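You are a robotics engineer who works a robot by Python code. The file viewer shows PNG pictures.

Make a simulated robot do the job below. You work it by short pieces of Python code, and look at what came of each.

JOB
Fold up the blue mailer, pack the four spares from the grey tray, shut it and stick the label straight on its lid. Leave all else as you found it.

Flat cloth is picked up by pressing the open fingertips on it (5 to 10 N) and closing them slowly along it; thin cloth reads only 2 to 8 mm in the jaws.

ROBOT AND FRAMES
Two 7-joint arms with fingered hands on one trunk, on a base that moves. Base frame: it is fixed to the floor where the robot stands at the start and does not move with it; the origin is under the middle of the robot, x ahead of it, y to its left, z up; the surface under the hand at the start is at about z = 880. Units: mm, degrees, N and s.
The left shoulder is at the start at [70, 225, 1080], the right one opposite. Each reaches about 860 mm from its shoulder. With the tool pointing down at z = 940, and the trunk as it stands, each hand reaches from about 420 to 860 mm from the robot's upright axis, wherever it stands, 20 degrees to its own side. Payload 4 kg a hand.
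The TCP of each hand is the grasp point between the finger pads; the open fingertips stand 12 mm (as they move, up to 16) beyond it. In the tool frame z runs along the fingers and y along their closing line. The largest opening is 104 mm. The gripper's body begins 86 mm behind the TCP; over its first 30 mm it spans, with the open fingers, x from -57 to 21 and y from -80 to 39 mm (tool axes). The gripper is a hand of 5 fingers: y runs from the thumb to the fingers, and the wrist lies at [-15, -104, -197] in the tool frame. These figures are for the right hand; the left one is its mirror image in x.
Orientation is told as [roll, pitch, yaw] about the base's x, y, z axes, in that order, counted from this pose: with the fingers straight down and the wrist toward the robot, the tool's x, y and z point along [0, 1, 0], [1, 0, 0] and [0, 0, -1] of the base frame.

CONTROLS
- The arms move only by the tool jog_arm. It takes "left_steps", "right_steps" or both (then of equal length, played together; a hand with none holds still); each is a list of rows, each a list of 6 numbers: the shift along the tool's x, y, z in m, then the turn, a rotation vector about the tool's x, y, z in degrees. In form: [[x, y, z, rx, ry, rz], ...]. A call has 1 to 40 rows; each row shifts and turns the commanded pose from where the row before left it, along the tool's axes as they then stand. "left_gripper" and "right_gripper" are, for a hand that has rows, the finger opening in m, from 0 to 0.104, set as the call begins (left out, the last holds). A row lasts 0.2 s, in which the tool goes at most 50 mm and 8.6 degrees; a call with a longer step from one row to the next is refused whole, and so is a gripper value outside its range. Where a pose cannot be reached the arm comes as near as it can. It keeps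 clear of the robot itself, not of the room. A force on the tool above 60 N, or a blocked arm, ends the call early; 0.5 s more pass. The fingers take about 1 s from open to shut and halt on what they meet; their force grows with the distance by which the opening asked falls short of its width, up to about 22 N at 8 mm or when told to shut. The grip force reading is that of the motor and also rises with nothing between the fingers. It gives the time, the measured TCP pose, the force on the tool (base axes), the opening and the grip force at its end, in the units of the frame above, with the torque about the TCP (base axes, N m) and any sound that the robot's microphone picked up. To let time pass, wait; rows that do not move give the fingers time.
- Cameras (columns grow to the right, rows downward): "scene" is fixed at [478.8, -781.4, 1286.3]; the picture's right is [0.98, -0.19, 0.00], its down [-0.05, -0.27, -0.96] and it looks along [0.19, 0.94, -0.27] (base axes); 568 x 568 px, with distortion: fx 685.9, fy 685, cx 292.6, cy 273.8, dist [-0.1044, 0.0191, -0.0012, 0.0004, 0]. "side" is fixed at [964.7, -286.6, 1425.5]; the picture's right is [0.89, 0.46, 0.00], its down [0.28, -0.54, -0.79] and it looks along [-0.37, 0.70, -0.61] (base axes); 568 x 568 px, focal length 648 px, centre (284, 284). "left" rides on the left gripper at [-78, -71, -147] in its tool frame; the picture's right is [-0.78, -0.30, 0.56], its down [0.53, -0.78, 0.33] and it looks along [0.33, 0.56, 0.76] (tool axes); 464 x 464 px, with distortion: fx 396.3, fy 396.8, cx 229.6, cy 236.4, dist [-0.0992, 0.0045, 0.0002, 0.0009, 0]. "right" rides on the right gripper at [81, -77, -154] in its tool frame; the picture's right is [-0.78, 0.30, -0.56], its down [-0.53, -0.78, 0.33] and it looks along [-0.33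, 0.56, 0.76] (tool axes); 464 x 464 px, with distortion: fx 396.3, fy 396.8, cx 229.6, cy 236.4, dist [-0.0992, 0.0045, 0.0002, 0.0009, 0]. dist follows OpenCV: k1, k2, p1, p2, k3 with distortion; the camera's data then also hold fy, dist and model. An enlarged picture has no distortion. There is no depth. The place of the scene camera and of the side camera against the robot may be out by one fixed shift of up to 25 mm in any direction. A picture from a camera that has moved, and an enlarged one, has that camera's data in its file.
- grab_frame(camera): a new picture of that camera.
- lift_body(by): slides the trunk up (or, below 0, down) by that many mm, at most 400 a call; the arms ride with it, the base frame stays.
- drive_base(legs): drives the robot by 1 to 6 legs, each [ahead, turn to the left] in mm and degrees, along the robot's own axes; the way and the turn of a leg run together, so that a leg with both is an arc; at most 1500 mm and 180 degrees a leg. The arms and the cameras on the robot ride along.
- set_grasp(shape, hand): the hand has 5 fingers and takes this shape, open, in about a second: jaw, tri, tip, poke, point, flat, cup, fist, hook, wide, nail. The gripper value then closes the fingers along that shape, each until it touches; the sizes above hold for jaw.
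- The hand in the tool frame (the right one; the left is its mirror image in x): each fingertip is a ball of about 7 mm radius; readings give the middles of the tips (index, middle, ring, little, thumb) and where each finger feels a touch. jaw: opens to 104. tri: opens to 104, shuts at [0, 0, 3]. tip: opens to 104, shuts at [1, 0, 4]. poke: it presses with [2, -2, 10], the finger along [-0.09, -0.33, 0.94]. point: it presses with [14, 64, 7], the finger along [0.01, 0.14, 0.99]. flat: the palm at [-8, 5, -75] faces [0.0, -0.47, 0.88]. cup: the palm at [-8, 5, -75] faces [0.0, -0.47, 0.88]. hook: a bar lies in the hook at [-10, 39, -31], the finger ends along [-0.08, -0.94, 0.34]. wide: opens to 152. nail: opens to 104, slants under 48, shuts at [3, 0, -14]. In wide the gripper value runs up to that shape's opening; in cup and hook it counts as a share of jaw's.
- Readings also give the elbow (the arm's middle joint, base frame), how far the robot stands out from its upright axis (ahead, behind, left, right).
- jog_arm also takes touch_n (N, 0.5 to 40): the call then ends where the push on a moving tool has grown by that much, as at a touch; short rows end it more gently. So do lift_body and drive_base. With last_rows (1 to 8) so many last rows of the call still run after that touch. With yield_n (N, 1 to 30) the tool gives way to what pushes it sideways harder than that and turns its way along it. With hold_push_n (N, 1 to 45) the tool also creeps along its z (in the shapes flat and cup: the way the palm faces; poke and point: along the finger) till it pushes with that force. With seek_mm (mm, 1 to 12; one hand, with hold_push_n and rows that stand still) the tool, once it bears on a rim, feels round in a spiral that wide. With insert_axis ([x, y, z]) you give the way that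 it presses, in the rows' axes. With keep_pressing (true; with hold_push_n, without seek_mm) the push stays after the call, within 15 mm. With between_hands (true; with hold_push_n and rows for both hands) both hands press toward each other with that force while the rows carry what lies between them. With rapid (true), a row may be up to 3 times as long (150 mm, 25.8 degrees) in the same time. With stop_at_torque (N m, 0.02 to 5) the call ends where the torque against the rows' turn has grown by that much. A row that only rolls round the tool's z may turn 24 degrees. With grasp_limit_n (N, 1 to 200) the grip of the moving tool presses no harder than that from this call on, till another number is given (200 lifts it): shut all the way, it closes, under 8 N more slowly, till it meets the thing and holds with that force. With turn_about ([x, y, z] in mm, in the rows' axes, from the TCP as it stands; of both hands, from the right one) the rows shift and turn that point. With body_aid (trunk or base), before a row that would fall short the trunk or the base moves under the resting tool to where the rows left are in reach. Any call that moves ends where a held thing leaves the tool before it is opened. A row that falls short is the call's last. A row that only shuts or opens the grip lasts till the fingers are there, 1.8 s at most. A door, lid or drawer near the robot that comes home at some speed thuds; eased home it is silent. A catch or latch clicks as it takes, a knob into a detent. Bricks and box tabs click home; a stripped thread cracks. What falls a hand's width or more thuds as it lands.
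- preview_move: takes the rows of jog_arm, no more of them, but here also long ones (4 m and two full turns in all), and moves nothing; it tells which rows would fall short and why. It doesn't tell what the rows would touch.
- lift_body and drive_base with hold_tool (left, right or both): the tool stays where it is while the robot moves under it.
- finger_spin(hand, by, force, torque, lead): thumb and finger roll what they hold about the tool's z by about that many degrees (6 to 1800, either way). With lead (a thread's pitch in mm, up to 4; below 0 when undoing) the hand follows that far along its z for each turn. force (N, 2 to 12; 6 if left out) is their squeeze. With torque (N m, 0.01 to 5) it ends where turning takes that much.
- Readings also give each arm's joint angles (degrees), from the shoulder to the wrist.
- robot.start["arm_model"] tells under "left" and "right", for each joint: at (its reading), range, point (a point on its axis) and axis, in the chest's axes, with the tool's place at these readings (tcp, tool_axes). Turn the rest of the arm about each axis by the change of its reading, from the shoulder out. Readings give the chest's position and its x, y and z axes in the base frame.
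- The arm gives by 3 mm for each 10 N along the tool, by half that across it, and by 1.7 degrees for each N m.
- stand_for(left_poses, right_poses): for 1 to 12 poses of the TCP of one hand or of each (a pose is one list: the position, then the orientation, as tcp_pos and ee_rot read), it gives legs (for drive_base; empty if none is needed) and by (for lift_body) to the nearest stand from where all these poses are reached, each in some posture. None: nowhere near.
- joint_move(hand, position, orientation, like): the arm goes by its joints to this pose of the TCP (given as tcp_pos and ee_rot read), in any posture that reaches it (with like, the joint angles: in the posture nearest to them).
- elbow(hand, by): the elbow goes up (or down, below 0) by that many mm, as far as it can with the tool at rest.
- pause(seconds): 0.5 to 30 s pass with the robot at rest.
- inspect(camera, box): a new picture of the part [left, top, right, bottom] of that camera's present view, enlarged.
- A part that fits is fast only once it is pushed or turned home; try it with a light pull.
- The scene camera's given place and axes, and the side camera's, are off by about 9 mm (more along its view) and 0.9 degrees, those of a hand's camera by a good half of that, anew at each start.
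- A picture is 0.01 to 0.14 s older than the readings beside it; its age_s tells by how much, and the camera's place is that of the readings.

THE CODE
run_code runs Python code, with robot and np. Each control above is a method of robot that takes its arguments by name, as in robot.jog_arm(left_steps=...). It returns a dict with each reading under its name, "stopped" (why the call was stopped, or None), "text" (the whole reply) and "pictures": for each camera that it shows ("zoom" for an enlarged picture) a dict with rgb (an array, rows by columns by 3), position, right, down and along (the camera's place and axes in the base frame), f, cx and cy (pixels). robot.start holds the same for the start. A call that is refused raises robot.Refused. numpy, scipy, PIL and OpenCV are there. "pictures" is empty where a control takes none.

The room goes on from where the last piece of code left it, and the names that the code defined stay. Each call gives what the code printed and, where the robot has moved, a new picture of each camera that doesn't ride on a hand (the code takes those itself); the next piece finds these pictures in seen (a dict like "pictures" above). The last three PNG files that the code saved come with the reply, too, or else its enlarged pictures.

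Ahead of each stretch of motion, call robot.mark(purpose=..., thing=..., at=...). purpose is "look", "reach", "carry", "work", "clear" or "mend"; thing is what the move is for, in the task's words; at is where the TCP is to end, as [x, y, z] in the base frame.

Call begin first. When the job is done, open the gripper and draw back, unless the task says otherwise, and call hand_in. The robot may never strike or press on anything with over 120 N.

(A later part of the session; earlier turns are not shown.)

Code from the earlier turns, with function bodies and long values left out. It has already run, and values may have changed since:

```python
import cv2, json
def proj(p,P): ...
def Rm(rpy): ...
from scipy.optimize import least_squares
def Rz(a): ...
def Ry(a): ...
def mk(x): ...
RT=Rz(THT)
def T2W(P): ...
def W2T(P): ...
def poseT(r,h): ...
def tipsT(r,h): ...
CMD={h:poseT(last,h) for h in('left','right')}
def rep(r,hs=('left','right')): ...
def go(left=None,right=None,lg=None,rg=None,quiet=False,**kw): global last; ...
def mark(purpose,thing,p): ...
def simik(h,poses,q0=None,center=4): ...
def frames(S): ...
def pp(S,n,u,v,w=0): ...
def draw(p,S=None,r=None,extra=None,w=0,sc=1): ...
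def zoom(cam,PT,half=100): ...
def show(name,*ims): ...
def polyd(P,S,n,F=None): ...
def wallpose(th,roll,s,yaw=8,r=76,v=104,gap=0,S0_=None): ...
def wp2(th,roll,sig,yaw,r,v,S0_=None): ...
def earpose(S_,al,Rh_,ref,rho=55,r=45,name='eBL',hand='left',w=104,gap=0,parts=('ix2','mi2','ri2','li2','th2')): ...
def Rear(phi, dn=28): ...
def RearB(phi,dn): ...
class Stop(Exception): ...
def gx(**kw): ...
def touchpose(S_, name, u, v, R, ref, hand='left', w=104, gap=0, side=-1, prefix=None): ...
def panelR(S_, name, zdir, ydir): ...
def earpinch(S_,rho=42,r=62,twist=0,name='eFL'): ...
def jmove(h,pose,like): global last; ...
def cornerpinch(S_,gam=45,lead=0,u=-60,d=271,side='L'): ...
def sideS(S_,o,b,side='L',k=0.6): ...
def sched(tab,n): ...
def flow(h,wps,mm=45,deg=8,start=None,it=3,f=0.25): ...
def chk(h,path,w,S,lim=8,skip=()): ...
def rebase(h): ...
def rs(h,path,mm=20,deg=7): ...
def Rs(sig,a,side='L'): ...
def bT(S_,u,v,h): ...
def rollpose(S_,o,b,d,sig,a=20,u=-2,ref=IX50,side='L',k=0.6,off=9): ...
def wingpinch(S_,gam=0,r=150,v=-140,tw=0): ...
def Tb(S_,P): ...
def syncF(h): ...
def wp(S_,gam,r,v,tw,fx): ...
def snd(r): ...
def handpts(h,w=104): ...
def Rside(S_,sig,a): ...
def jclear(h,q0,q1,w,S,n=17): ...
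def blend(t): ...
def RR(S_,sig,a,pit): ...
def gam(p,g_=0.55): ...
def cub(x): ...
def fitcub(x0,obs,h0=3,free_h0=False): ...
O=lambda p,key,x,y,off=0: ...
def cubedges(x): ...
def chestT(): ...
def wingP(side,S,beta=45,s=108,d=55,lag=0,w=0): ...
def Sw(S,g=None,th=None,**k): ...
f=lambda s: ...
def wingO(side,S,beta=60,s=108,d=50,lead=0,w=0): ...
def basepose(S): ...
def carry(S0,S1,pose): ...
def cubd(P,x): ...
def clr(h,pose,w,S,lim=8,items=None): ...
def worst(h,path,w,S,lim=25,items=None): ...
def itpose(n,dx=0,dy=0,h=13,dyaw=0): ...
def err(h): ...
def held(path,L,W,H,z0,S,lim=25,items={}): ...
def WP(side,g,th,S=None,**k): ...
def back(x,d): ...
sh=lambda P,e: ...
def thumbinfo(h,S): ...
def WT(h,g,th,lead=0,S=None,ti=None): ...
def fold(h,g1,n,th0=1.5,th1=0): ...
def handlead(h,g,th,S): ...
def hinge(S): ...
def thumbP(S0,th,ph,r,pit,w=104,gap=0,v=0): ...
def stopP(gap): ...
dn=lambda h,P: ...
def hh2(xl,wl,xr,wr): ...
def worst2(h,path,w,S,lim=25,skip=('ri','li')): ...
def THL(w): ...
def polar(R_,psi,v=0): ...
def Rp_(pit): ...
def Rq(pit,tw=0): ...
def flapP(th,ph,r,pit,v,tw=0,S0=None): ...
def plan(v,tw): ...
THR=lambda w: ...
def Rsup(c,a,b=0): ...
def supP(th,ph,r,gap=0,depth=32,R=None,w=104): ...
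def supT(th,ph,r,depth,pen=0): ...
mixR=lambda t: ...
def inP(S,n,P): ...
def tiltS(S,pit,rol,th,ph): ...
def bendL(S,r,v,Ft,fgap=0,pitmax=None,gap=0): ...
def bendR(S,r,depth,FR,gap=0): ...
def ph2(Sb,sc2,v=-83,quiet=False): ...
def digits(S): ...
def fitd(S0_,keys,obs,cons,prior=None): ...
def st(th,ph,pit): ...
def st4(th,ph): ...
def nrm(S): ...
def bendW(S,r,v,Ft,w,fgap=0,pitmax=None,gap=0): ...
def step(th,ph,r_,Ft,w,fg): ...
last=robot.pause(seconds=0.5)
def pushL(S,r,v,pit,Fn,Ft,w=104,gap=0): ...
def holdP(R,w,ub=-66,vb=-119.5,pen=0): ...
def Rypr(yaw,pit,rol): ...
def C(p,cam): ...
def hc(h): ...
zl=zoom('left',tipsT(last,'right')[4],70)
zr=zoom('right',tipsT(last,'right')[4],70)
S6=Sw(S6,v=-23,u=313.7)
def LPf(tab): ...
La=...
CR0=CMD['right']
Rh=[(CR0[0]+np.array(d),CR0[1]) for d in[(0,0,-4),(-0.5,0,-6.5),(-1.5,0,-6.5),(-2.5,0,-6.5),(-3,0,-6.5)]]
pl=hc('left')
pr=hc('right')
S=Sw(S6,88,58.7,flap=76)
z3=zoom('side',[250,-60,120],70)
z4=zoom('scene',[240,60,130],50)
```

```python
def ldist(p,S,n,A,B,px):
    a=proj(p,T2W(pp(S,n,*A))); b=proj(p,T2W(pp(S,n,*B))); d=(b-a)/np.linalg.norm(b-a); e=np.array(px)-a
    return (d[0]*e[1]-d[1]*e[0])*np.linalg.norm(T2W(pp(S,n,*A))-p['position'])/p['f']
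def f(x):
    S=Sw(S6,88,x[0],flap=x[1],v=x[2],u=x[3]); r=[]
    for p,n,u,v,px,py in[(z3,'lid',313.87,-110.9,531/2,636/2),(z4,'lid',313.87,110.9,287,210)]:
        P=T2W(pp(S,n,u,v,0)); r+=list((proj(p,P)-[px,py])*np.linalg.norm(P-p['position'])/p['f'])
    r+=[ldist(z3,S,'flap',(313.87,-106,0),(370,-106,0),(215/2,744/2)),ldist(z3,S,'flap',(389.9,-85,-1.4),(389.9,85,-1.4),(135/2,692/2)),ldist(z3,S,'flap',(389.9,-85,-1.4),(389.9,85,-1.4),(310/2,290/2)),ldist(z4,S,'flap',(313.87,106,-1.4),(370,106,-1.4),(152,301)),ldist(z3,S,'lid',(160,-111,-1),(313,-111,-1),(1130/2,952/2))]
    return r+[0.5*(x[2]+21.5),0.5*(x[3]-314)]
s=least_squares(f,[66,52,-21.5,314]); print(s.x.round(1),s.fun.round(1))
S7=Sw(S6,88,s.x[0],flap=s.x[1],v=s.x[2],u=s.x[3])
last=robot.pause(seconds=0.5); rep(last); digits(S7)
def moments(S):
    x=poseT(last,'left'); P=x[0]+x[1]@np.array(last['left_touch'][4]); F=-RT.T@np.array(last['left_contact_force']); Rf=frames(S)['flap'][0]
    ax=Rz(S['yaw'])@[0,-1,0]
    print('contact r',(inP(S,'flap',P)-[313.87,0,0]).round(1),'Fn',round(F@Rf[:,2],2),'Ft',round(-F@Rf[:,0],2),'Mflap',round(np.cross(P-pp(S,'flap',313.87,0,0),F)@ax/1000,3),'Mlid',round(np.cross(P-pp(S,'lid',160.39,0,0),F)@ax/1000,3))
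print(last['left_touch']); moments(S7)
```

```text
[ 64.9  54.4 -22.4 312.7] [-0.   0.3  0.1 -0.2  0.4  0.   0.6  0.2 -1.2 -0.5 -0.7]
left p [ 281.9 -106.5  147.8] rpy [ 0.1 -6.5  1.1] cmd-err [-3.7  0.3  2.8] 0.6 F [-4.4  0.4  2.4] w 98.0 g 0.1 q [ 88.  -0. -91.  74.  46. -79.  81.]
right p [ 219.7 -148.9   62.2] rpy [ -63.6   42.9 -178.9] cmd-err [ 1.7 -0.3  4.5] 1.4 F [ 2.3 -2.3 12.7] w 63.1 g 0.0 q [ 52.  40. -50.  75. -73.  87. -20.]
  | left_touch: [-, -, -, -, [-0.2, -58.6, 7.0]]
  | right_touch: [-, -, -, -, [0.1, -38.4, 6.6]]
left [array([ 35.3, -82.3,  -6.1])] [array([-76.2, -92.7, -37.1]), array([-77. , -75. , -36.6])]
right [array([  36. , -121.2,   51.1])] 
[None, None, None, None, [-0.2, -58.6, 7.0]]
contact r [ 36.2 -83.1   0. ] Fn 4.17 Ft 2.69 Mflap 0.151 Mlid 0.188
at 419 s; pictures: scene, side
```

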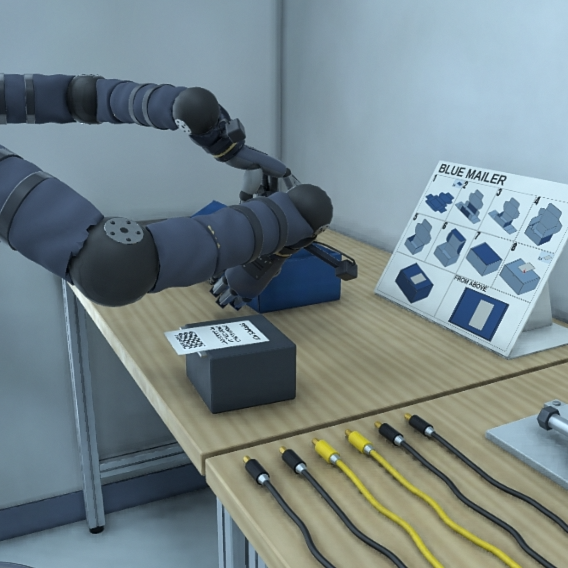

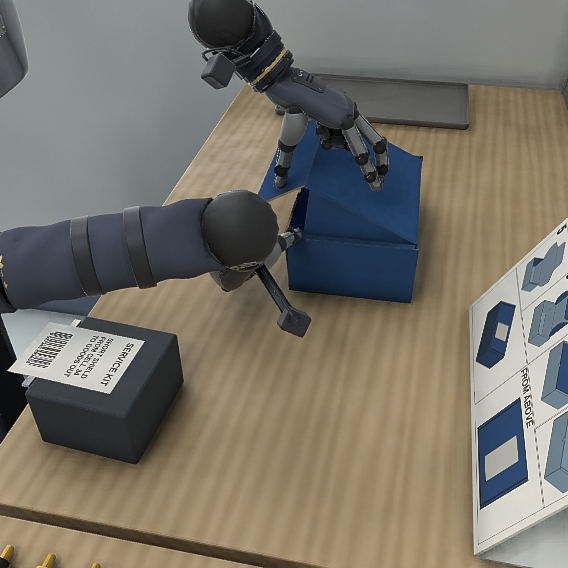

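```python
L_=153.5
def forces(th,ph,r,Ml,Mf=None):
    Mf=min(0.008*(ph-35.5),0.26) if Mf is None else Mf; Fn=Mf/r*1000
    Ft=(Fn*(r+L_*np.cos(np.radians(ph)))-Ml*1000)/(L_*np.sin(np.radians(ph))); return Fn,Ft
def pushM(S,r,v,pit,Fn,Ft,w=104):
    Rf,_=frames(S)['flap']; F=-Rf[:,2]*Fn+Rf[:,0]*Ft
    R=Rz(S['yaw'])@Ry(-pit)@Rm([0,0,0]); f=R.T@F; th=np.array([0.3,-59,2.8])+np.array([0.3*f[0],1.25*f[1],0.45*f[1]])
    p=pp(S,'flap',313.87+r,v,-8.2)-R@th
    # clearance of the bent thumb's links
    P_,r_,N_=handpts('left',w); m=np.array([n in('th0','th1') for n in N_]); Pd=P_[m]+np.outer((P_[m,2]+93)/95,[0,1.25*f[1],0.45*f[1]]); Fr=frames(S)
    d=min((polyd(Pd@R.T+p,S,n,Fr)-r_[m]).min() for n in('flap','lid'))
    return (p-F*0.35,R),round(d,1)
m0,_=pushM(S7,35.3,-82.3,6.5,4.3,2.5); CL0=CMD['left']; off=CL0[0]-m0[0]; print(off)
def pathM(tab,Sb):
    out=[]
    for th,ph,r_,pit,Ml in tab:
        Fn,Ft=forces(th,ph,r_,Ml); x,d=pushM(Sw(Sb,88,th,flap=ph),r_,-82.3,pit,Fn,Ft); x=(x[0]+off,x[1]); out.append(x)
        print(th,ph,'Fn %.1f mu %.2f'%(Fn,Ft/Fn),x[0].round(1),'link',d,hh2(x,104,poseT(last,'right'),60))
    return out
La=pathM([(69,55,35,7,0.235),(72,59,34.3,8,0.267),(72.5,66,33.5,10,0.27),(71.5,74,33,12,0.2)],S7)
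Lb=pathM([(67,82,32.5,14,0.06),(62,88,32.5,16,0.005),(59,95,32.3,18,-0.03),(58.5,101,32,20,0)],S7)
simik('left',La+Lb); print(CL0[0])
```

```text
[-0.6 -1.1 -4.2]
69 55 Fn 4.5 mu 0.56 [ 282.7 -106.9  132.8] link 11.4 (43, 'th2', 'th2')
72 59 Fn 5.5 mu 0.49 [ 283.6 -106.8  122.5] link 10.1 (36, 'th2', 'th2')
72.5 66 Fn 7.3 mu 0.42 [ 288.5 -106.7  119.7] link 8.6 (32, 'th2', 'th2')
71.5 74 Fn 7.9 mu 0.34 [ 292.6 -106.6  121.6] link 7.4 (30, 'th2', 'th2')
67 82 Fn 8.0 mu 0.31 [ 298.2 -106.5  134.1] link 7.0 (35, 'th2', 'th2')
62 88 Fn 8.0 mu 0.24 [ 303.4 -106.3  147.9] link 7.4 (42, 'th2', 'th2')
59 95 Fn 8.0 mu 0.15 [ 308.1 -106.2  155.6] link 6.9 (47, 'th2', 'th2')
58.5 101 Fn 8.1 mu 0.02 [ 310.1 -106.2  157.1] link 6.1 (47, 'th2', 'th2')
left ik maxerr 0.0 min margin 22 end q [ 86.  -0. -93.  76.  30. -78.  87.] min elbow h 320
[ 285.6 -106.8  145. ]
at 419 s; pictures: none, as the robot has not moved
```

```python
mark('work','front flap of the mailer',La[-1][0])
r=go(left=La)
z3=zoom('side',[250,-60,110],70); z4=zoom('scene',[240,60,120],50); pl=hc('left')
S=Sw(S7,88,71.5,flap=74)
show('a.png',draw(gam(z3),S,last,sc=2))
show('b.png',draw(gam(z4),S,last),draw(gam(pl),S,last,sc=1.3))
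print(last['left_fingertips'][4]); digits(S); moments(S)
```

```text
left p [ 288.7 -106.9  123.6] rpy [ -0.  -11.5   1.3] cmd-err [-3.9 -0.2  2. ] 0.5 F [-6.9  0.9  1.8] w 97.3 g 0.1 q [ 86.  -0. -94.  75.  38. -77.  86.]
  | left_touch: [-, -, -, -, [0.2, -56.2, 6.1]]
  | right_touch: [-, -, -, -, [1.4, -35.6, 5.9]]
  | left joints allow a turn about the tool's z of: [120.0, -50.0]
[0.6, -60.1, 1.0]
left [array([ 31.2, -83. ,  -1.7])] [array([-93.3, -93. , -29.9]), array([-94. , -75.4, -29.4])]
right [array([  36.7, -122.7,   25.8])] 
contact r [ 31.8 -83.5   4.7] Fn 6.67 Ft 2.55 Mflap 0.224 Mlid 0.131
at 421 s; pictures: scene, side, a.png, b.png
```

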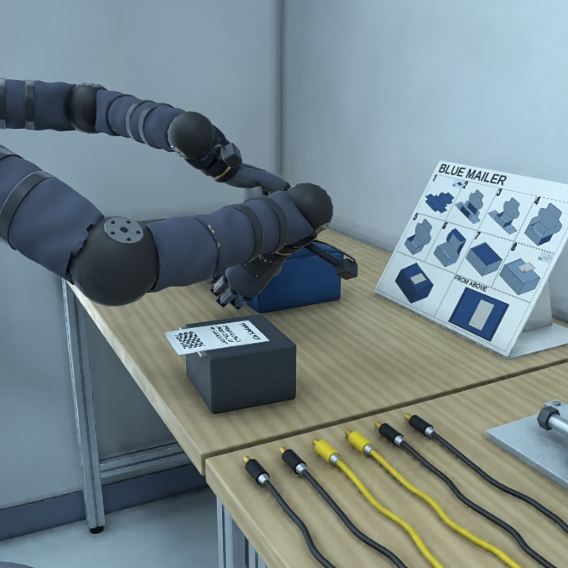

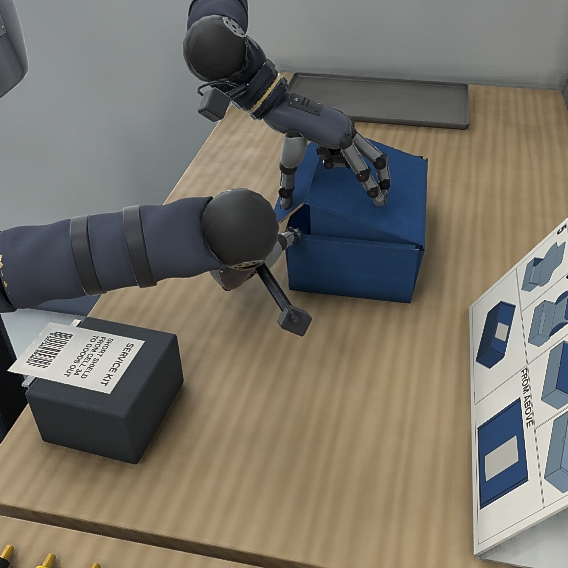

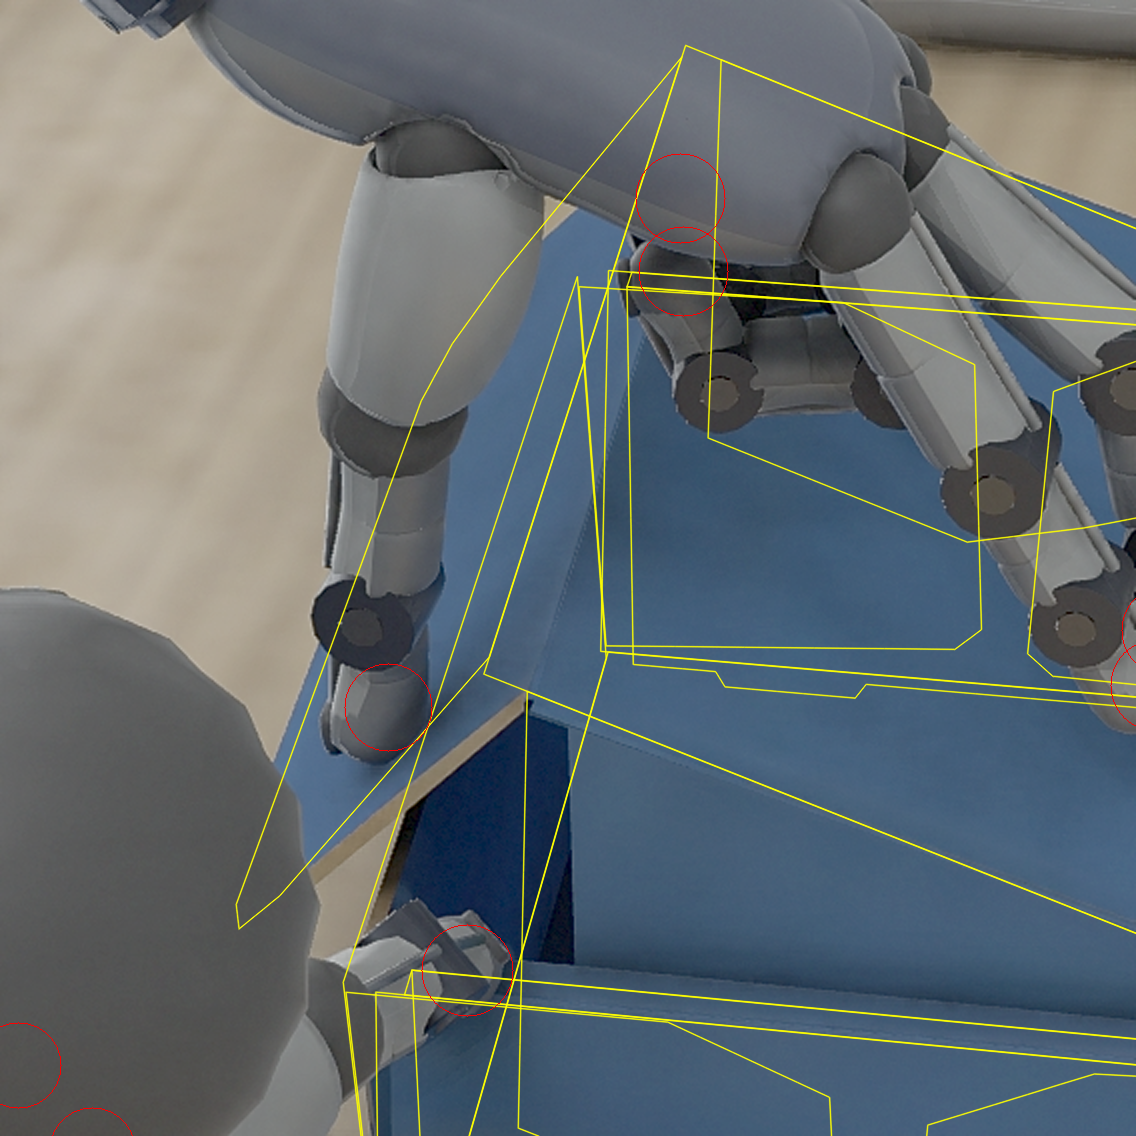

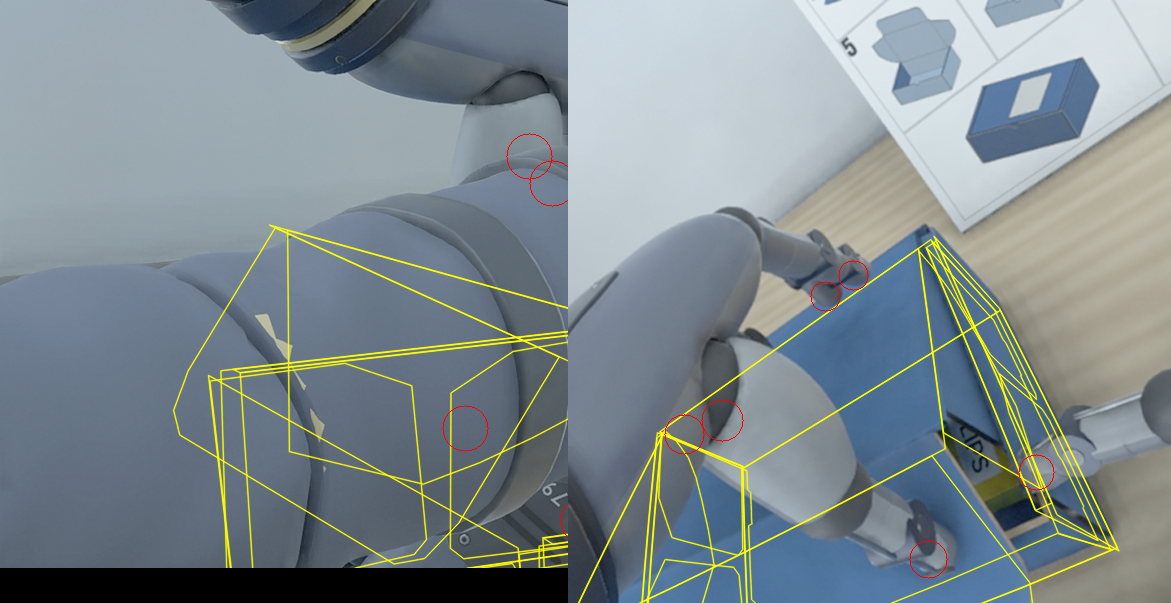

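```python
z5=zoom('side',[380,-60,80],110)
show('a.png',cv2.resize(gam(z5)['rgb'],None,fx=2,fy=2,interpolation=cv2.INTER_CUBIC))
```

```text
at 423 s; pictures: a.png
```

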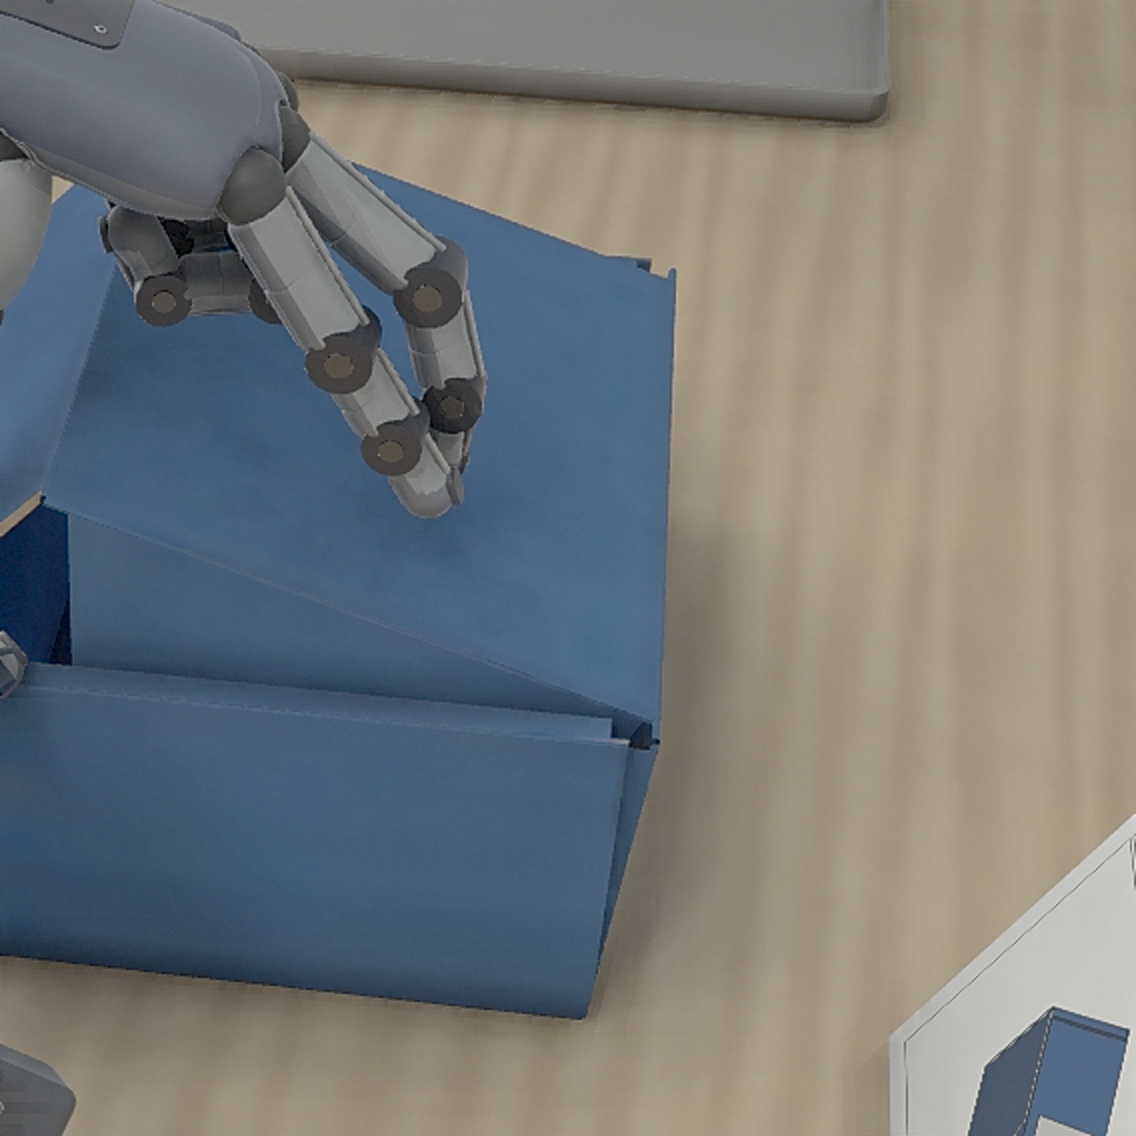

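```python
def pres(S,obs):
    r=[]
    for p,n,u,v,px,py in obs:
        P=T2W(pp(S,n,u,v,0)); r+=list((proj(p,P)-[px,py])*np.linalg.norm(P-p['position'])/p['f'])
    return r
def f(x):
    S=Sw(S6,88,x[0],flap=x[1],v=x[2],u=x[3],back=x[4],yaw=x[5])
    r=pres(S,[(z3,'lid',313.87,-110.9,532/2,712/2),(z5,'outR',79.9,-121.9,587/2,1017/2),(z5,'outR',79.9,-204.5,629/2,743/2),(z5,'back',160.39,-119.4,657/2,743/2),(z5,'back',160.39,119.4,673/2,271/2),(z5,'outL',79.9,204.5,650/2,261/2)])
    r+=[ldist(z3,S,'flap',(313.87,-106,0),(370,-106,0),(315/2,872/2)),ldist(z3,S,'flap',(389.9,-85,-1.4),(389.9,85,-1.4),(275/2,762/2)),ldist(z3,S,'flap',(389.9,-85,-1.4),(389.9,85,-1.4),(325/2,635/2))]
    return r+[0.3*(x[2]+22)]
s=least_squares(f,[78,67,-21.5,314,84,1.4]); print(s.x.round(1),s.fun.round(1))
x=s.x; S8=Sw(S6,88,x[0],flap=x[1],v=x[2],u=x[3],back=x[4],yaw=x[5])
last=robot.pause(seconds=0.5); rep(last); digits(S8); moments(S8); print(last['left_fingertips'][4])
print(Tb(S8,pp(S8,'lid',160.39,0,0)),Tb(S8,pp(S8,'lid',313.87,0,0)),Tb(S8,pp(S8,'flap',389.87,0,0)),Tb(S8,pp(S8,'front',-160.88,0,0)))
show('a.png',draw(gam(z3),S8,last),draw(gam(z5),S8,last))
```

```text
[ 79.1  63.7 -20.4 314.6  83.9   1.2] [-0.1 -0.3  0.3 -0.3 -0.4  0.3  0.   0.1  0.1 -0.2 -0.   0.4  0.5  0.   0.3  0.5]
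left p [ 289.  -106.7  123.7] rpy [ -0.  -11.5   1.3] cmd-err [-3.5 -0.1  2.1] 0.5 F [-6.4 -0.4  1.5] w 97.3 g 0.1 q [ 86.  -0. -94.  75.  38. -77.  86.]
right p [ 220.6 -149.9   64.1] rpy [ -63.6   43.  -179. ] cmd-err [ 2.6 -1.3  6.4] 1.5 F [ 4.6 -2.4 13.1] w 59.5 g 0.0 q [ 52.  40. -50.  74. -73.  87. -20.]
  | left_touch: [-, -, -, -, [0.1, -57.5, 5.4]]
  | right_touch: [-, -, -, -, [1.2, -36.2, 6.1]]
left [array([ 30.6, -85.2,  -6.9])] [array([-86.3, -94.8, -30.5]), array([-86.9, -77.1, -29.9])]
right [array([  32.6, -125. ,   21.4])] 
contact r [ 31.  -85.7  -1.8] Fn 5.67 Ft 3.29 Mflap 0.17 Mlid 0.103
[0.6, -60.1, 1.0]
[86.7  0.  83.3] [-60.    0.  128.2] [-112.2    0.    72.9] [-85.5  -0.   83.5]
at 425 s; pictures: scene, side, a.png
```

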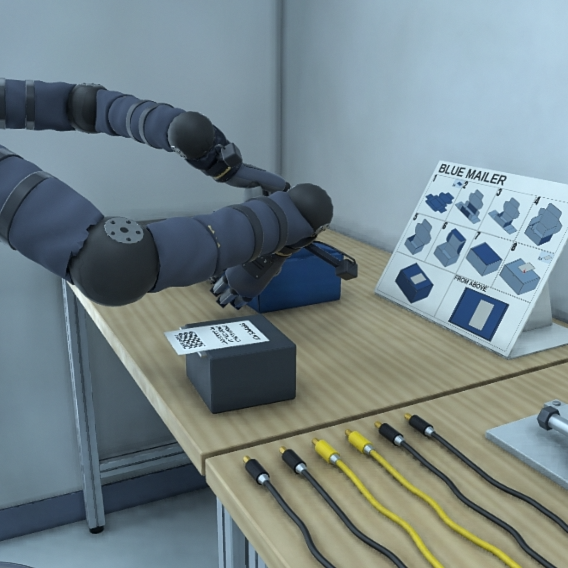

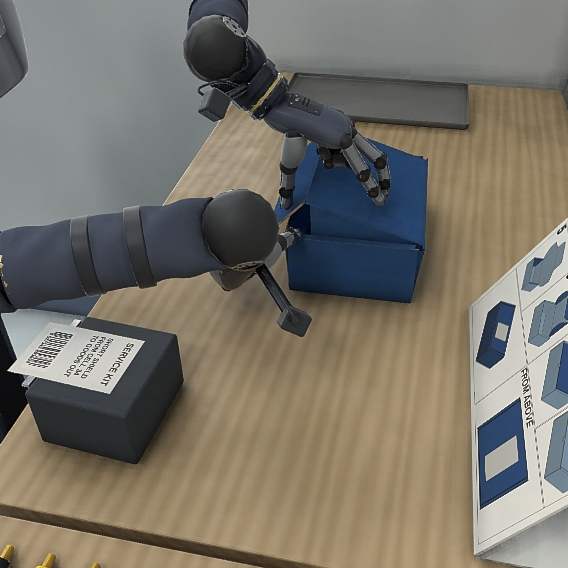

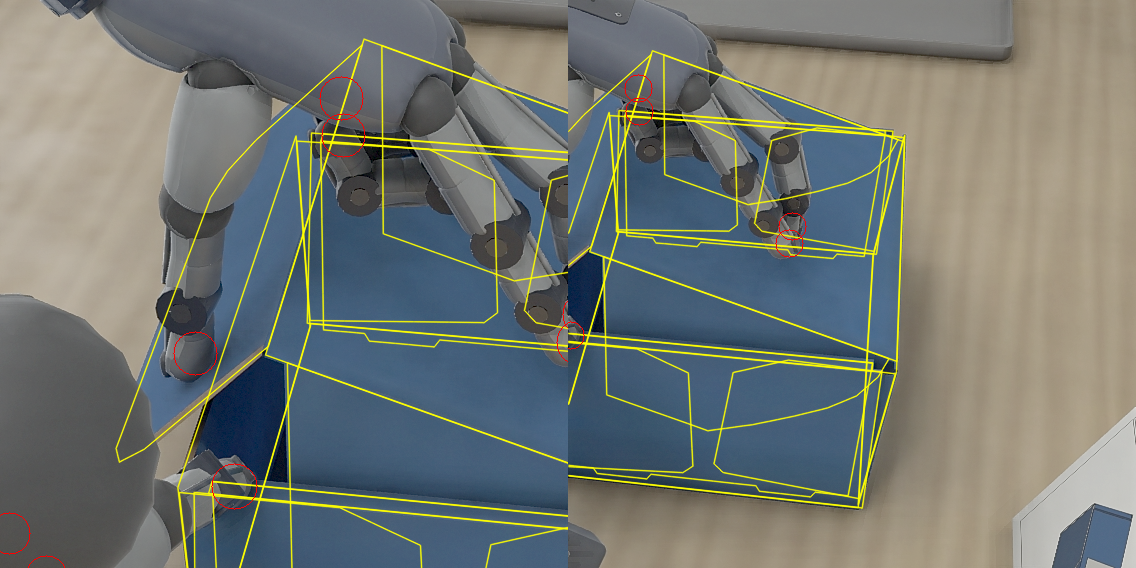

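```python
def SW(thw,ph,Sb=None): 
    Sb=Sb or S8; return Sw(Sb,88,thw+90-Sb['back'],flap=ph)
def wallgap(S):
    F=frames(S); P=np.array([pp(S,'front',-160.88,-40,w) for w in(-1.4,1.4)]); return round(float(polyd(P,S,'flap',F).min()),1)
def pushN(S,r,pit,Fn,Ft,c=0.9):
    Rf,_=frames(S)['flap']; F=-Rf[:,2]*Fn+Rf[:,0]*Ft; R=Rz(S['yaw'])@Ry(-pit)@Rm([0,0,0])
    return (pp(S,'flap',313.87+r,-85,-8.2)-R@[0.6,-60,1]-F*[c,0,0.4],R)
CL0=CMD['left']; off=CL0[0]-pushN(SW(73,63.7),30.6,12,6,2.8)[0]; print(off)
def pathN(tab,Sb=None):
    out=[]
    for th,ph,r_,pit,Fn,mu in tab:
        S=SW(th,ph,Sb); x=pushN(S,r_,pit,Fn,mu*Fn); x=(x[0]+off,x[1]); out.append(x)
        print(th,ph,x[0].round(1),'gap',wallgap(S),'tip',Tb(S,pp(S,'flap',389.87,0,0)).round(1))
    return out
La=pathN([(73,69,30.2,13,7,.42),(71.5,74,30,14,7.5,.45),(68.5,79,30,15,7.7,.42),(65,84,30,16,7.8,.37)])
Lb=pathN([(62,90,30,18,7.9,.28),(60,96,30,20,8,.2)])
mark('work','front flap of the mailer',La[-1][0])
r=go(left=La)
z3=zoom('side',[250,-60,110],70); z4=zoom('scene',[240,60,120],50); pl=hc('left')
S=SW(65,84)
show('a.png',draw(gam(z3),S,last,sc=2))
show('b.png',draw(gam(z4),S,last),draw(gam(pl),S,last,sc=1.3))
print(last['left_fingertips'][4]); digits(S); moments(S)
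```

```text
[-1.  -0.  -2.6]
73 69 [ 295.2 -106.6  120.5] gap 5.1 tip [-106.8    0.    68.3]
71.5 74 [ 298.1 -106.5  124.2] gap 3.0 tip [-101.9    0.    69.4]
68.5 79 [ 301.4 -106.5  132. ] gap 2.8 tip [-96.9   0.   75.5]
65 84 [ 305.3 -106.4  141. ] gap 2.4 tip [-91.5  -0.   83.1]
62 90 [ 309.3 -106.3  148.9] gap 3.3 tip [-84.5  -0.   88.3]
60 96 [ 312.7 -106.2  154.1] gap 8.5 tip [-77.1  -0.   90.7]
left p [ 301.1 -107.2  143.8] rpy [  0.1 -15.4   0.9] cmd-err [-4.3 -0.8  2.8] 0.7 F [-5.2  0.3  2.3] w 95.9 g 0.1 q [ 87.  -0. -94.  76.  36. -77.  86.]
  | left_touch: [-, -, -, -, [-0.6, -58.2, 5.4]]
  | right_touch: [-, -, -, -, [1.4, -36.3, 6.9]]
  | left joints allow a turn about the tool's z of: [120.0, -50.0]
[-0.2, -60.8, 1.0]
left [array([ 29.4, -86.3,  -7.2])] [array([-82.7, -95.9, -47.4]), array([-83.5, -78.2, -47. ])]
right [array([  57.6, -125.4,   17.3])] 
contact r [ 30.6 -86.8  -2.2] Fn 5.66 Ft 0.72 Mflap 0.172 Mlid 0.153
at 427 s; pictures: scene, side, a.png, b.png
```

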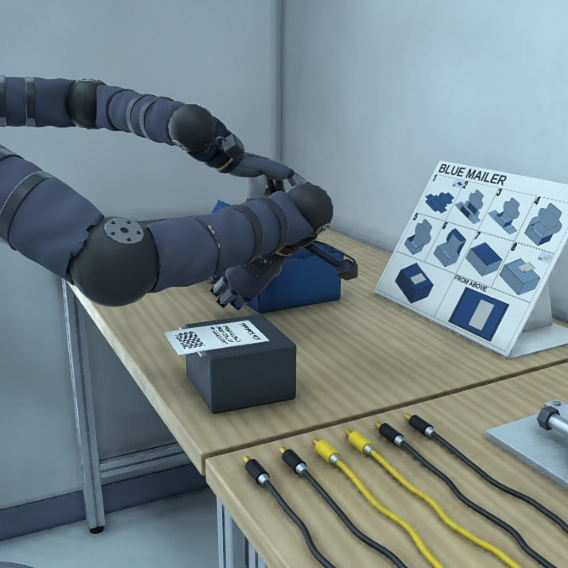

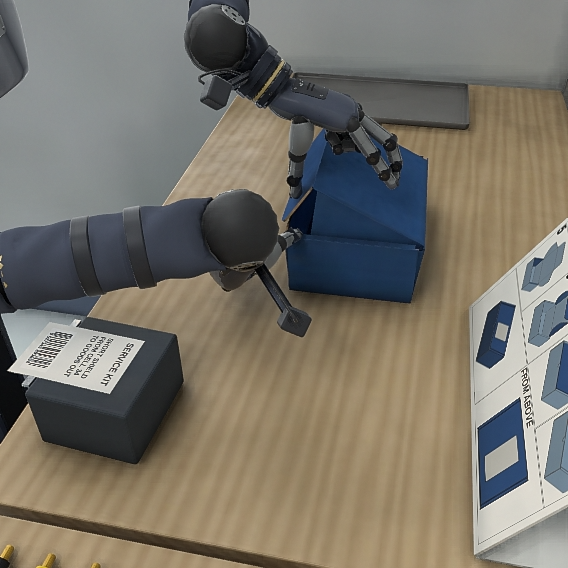

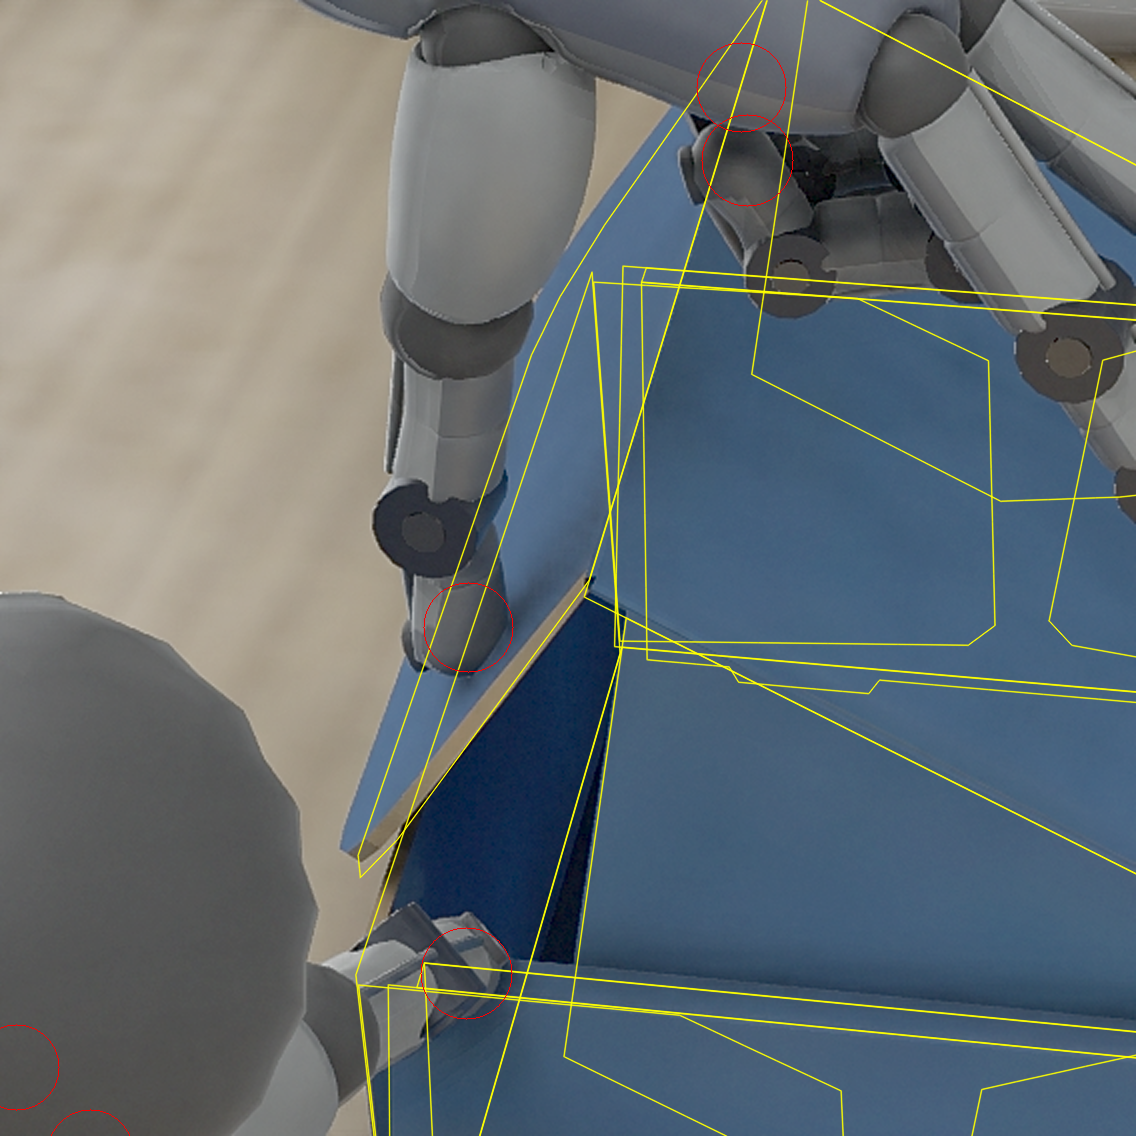

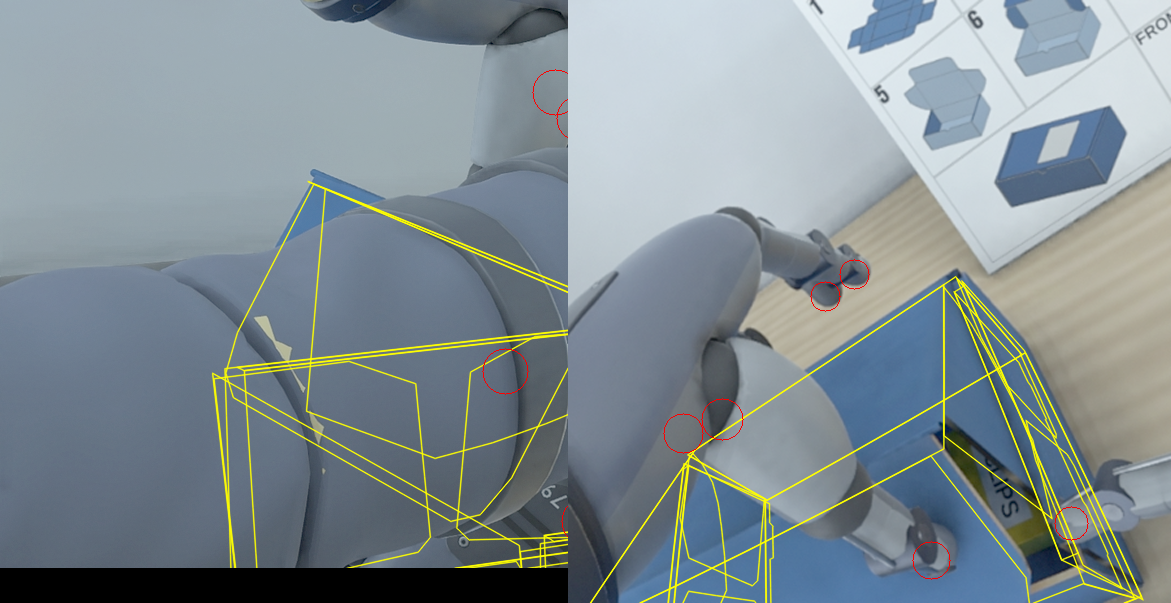

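```python
Lb=pathN([(62.8,89,30,17.5,7.8,.33),(61.8,94,30,19,7.8,.28)])
mark('work','front flap of the mailer',Lb[-1][0])
r=go(left=Lb)
z3=zoom('side',[250,-70,105],55); z4=zoom('scene',[240,60,120],50); pl=hc('left'); pr=hc('right')
S=SW(61.3,94)
show('a.png',draw(gam(z3),S,last),gam(z3)['rgb'])
show('b.png',draw(gam(pr),None,last,sc=1.5),draw(gam(pl),None,last,sc=1.5))
print(last['left_fingertips'][4]); digits(S); moments(S)
```

```text
62.8 89 [ 308.4 -106.3  146.7] gap 1.9 tip [-85.7  -0.   86.5]
61.8 94 [ 310.7 -106.3  149.2] gap 3.9 tip [-79.7   0.   86.6]
left p [ 307.2 -105.1  151.7] rpy [  0.2 -18.5   0.7] cmd-err [-3.5  1.1  2.5] 0.7 F [-6.9 -0.8  1.1] w 95.6 g 0.1 q [ 88.   0. -96.  76.  33. -76.  88.]
  | left_touch: [-, -, -, -, [0.3, -56.8, 4.2]]
  | right_touch: [-, -, -, -, [2.3, -34.4, 6.9]]
  | left joints allow a turn about the tool's z of: [120.0, -50.0]
[0.2, -61.4, 0.1]
left [array([ 30.8, -83.8,  -7.3])] [array([-79.2, -94.2, -55. ]), array([-80.1, -76.5, -54.8])]
right [array([  71.3, -123.5,   10.2])] 
contact r [ 30.6 -83.7  -1.1] Fn 6.74 Ft 1.89 Mflap 0.204 Mlid -0.157
at 429 s; pictures: scene, side, a.png, b.png
```

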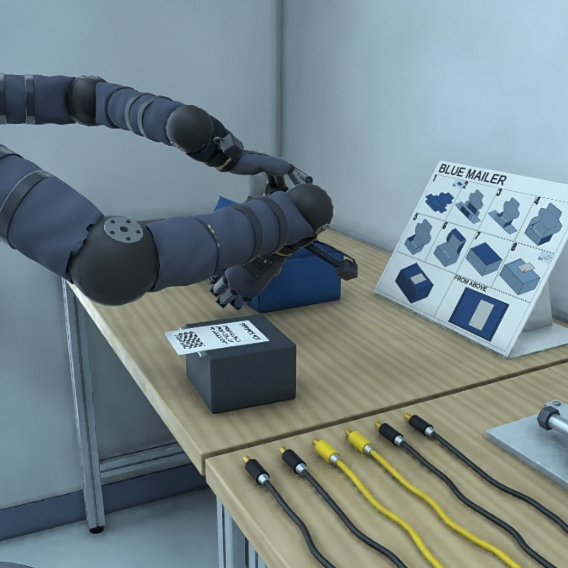

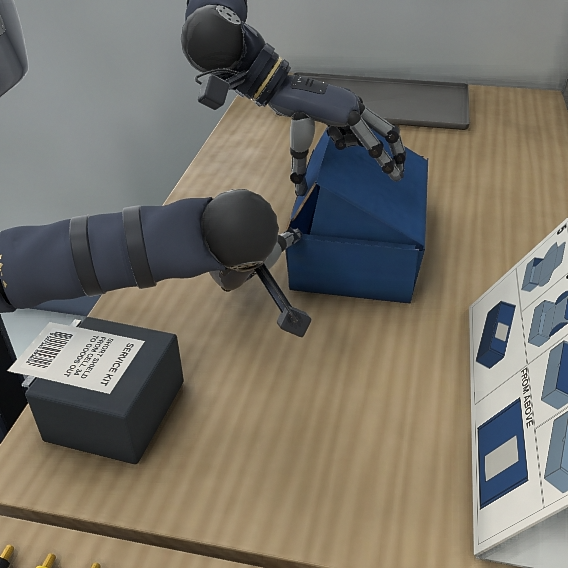

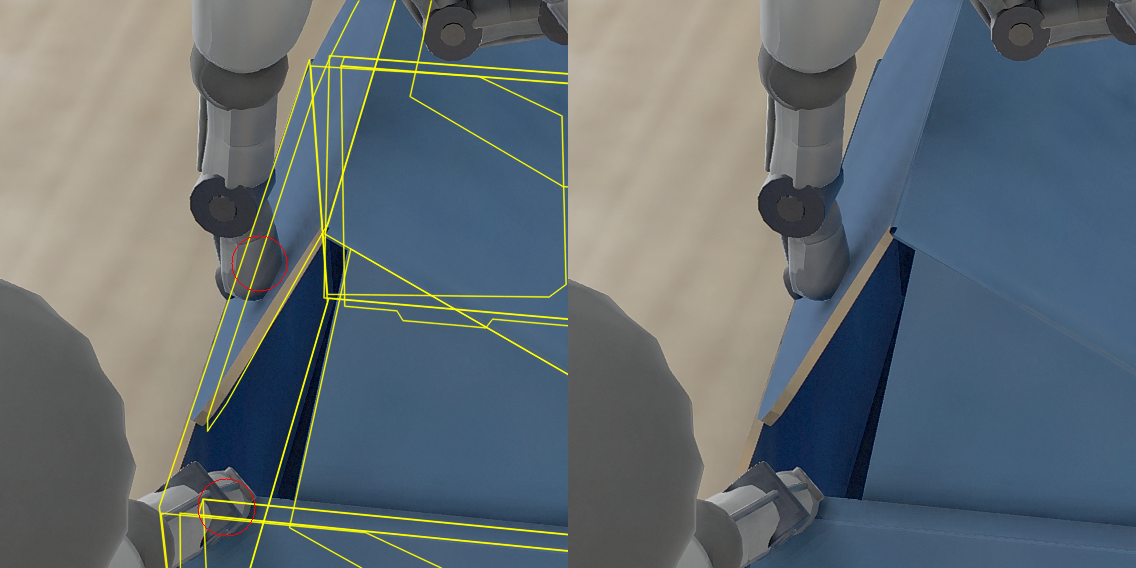

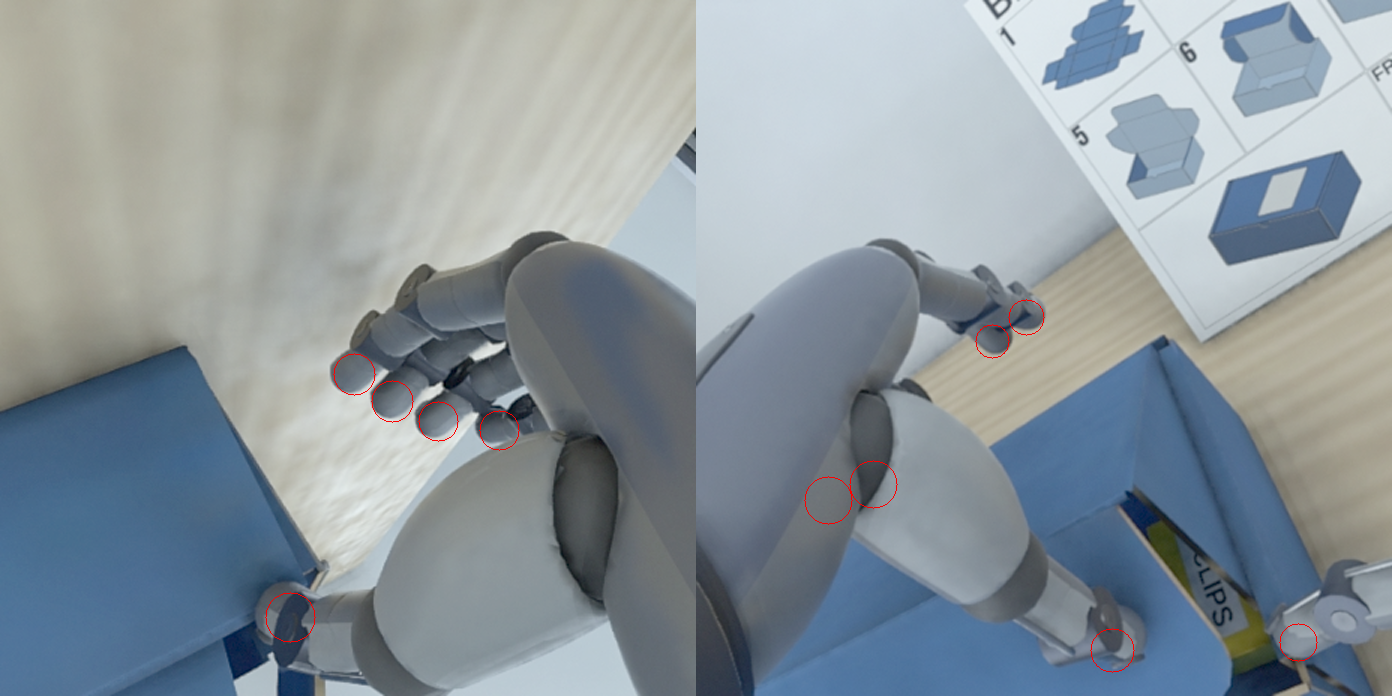

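```python
za=zoom('side',[235,-115,92],24); zb=zoom('side',[228,75,88],24)
show('a.png',gam(za)['rgb'],gam(zb)['rgb'])
show('b.png',draw(gam(za),SW(61.2,92),None,w=-1.4),draw(gam(zb),SW(61.2,92),None,w=-1.4))
print(W2T(za['position']))
```

```text
[ 375.1 -796.3  537.7]
at 431 s; pictures: a.png, b.png
```

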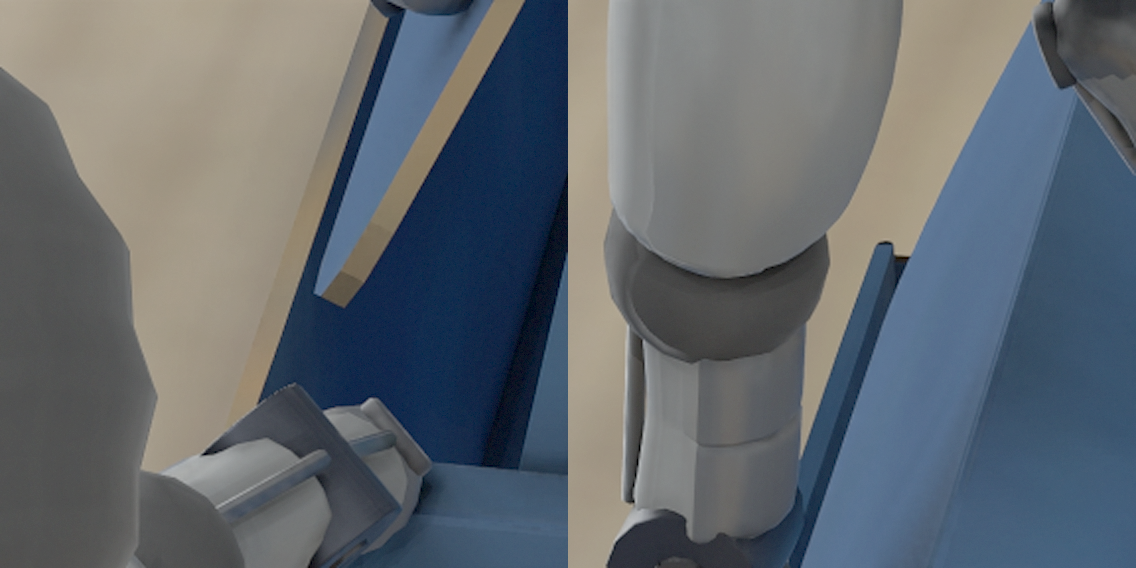

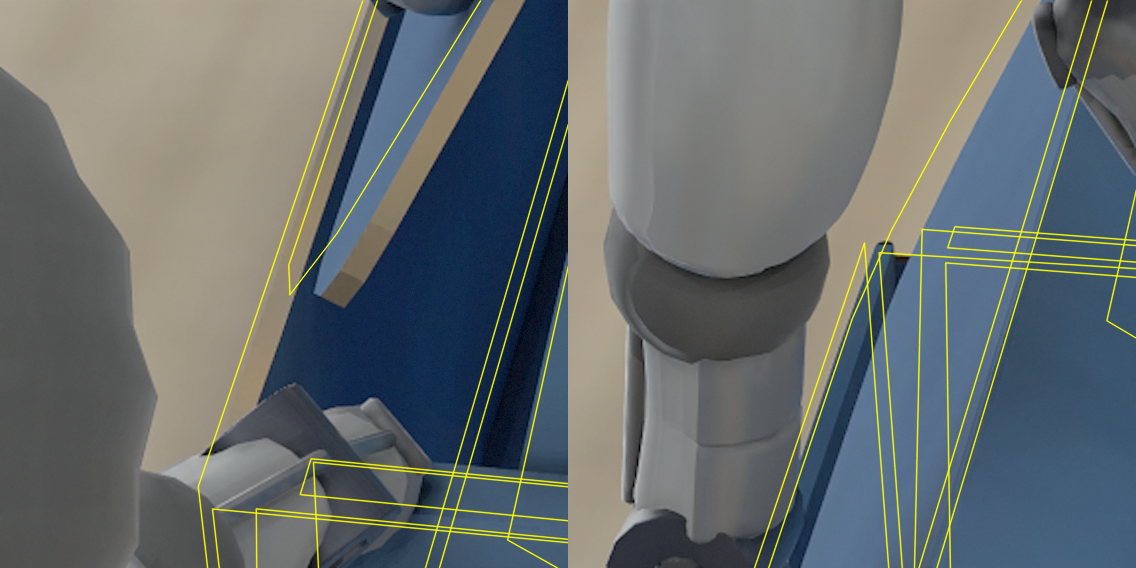

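```python
Lc=pathN([(64,94.5,30,19,7.3,.1),(67,94,30,18,7,0),(71,91.5,30,16,6.3,-.08),(75,88.5,30,14,5.6,-.12)])
mark('work','front flap of the mailer',Lc[-1][0])
r=go(left=Lc)
z3=zoom('side',[270,-60,95],90); pl=hc('left')
S=SW(75,88.5)
show('a.png',draw(gam(z3),S,last),gam(z3)['rgb'])
za=zoom('side',[235,-115,92],30)
show('b.png',gam(za)['rgb'],draw(gam(pl),None,last,sc=1.3))
print(last['left_fingertips'][4]); digits(S); moments(S)
```

```text
64 94.5 [ 308.3 -106.3  142.8] gap 4.6 tip [-79.1   0.   79.9]
67 94 [ 306.1 -106.3  133.6] gap 7.1 tip [-79.3   0.   71.5]
71 91.5 [ 302.9 -106.4  121.1] gap 8.2 tip [-81.2  -0.   60.8]
75 88.5 [ 300.2 -106.4  108.6] gap 9.0 tip [-83.1   0.   50.2]
left p [ 299.2 -105.8  110.8] rpy [ -0.2 -13.6   1.1] cmd-err [-1.   0.6  2.2] 0.5 F [-3.5 -0.6  1.9] w 95.0 g 0.0 q [ 84.  -0. -96.  74.  35. -75.  87.]
  | left_touch: [-, -, -, -, [1.1, -52.6, 3.7]]
  | right_touch: [-, -, -, -, [1.0, -36.0, 7.2]]
  | left joints allow a turn about the tool's z of: [120.0, -50.0]
[0.5, -59.3, 1.2]
left [array([ 29.9, -84.4,  -4.7])] [array([-99.6, -94.3, -25. ]), array([-100.3,  -76.6,  -24.4])]
right [array([  35.9, -123.6,    3.7])] 
contact r [ 28.8 -83.9   2.3] Fn 3.9 Ft -0.83 Mflap 0.11 Mlid 0.253
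at 434 s; pictures: scene, side, a.png, b.png
```

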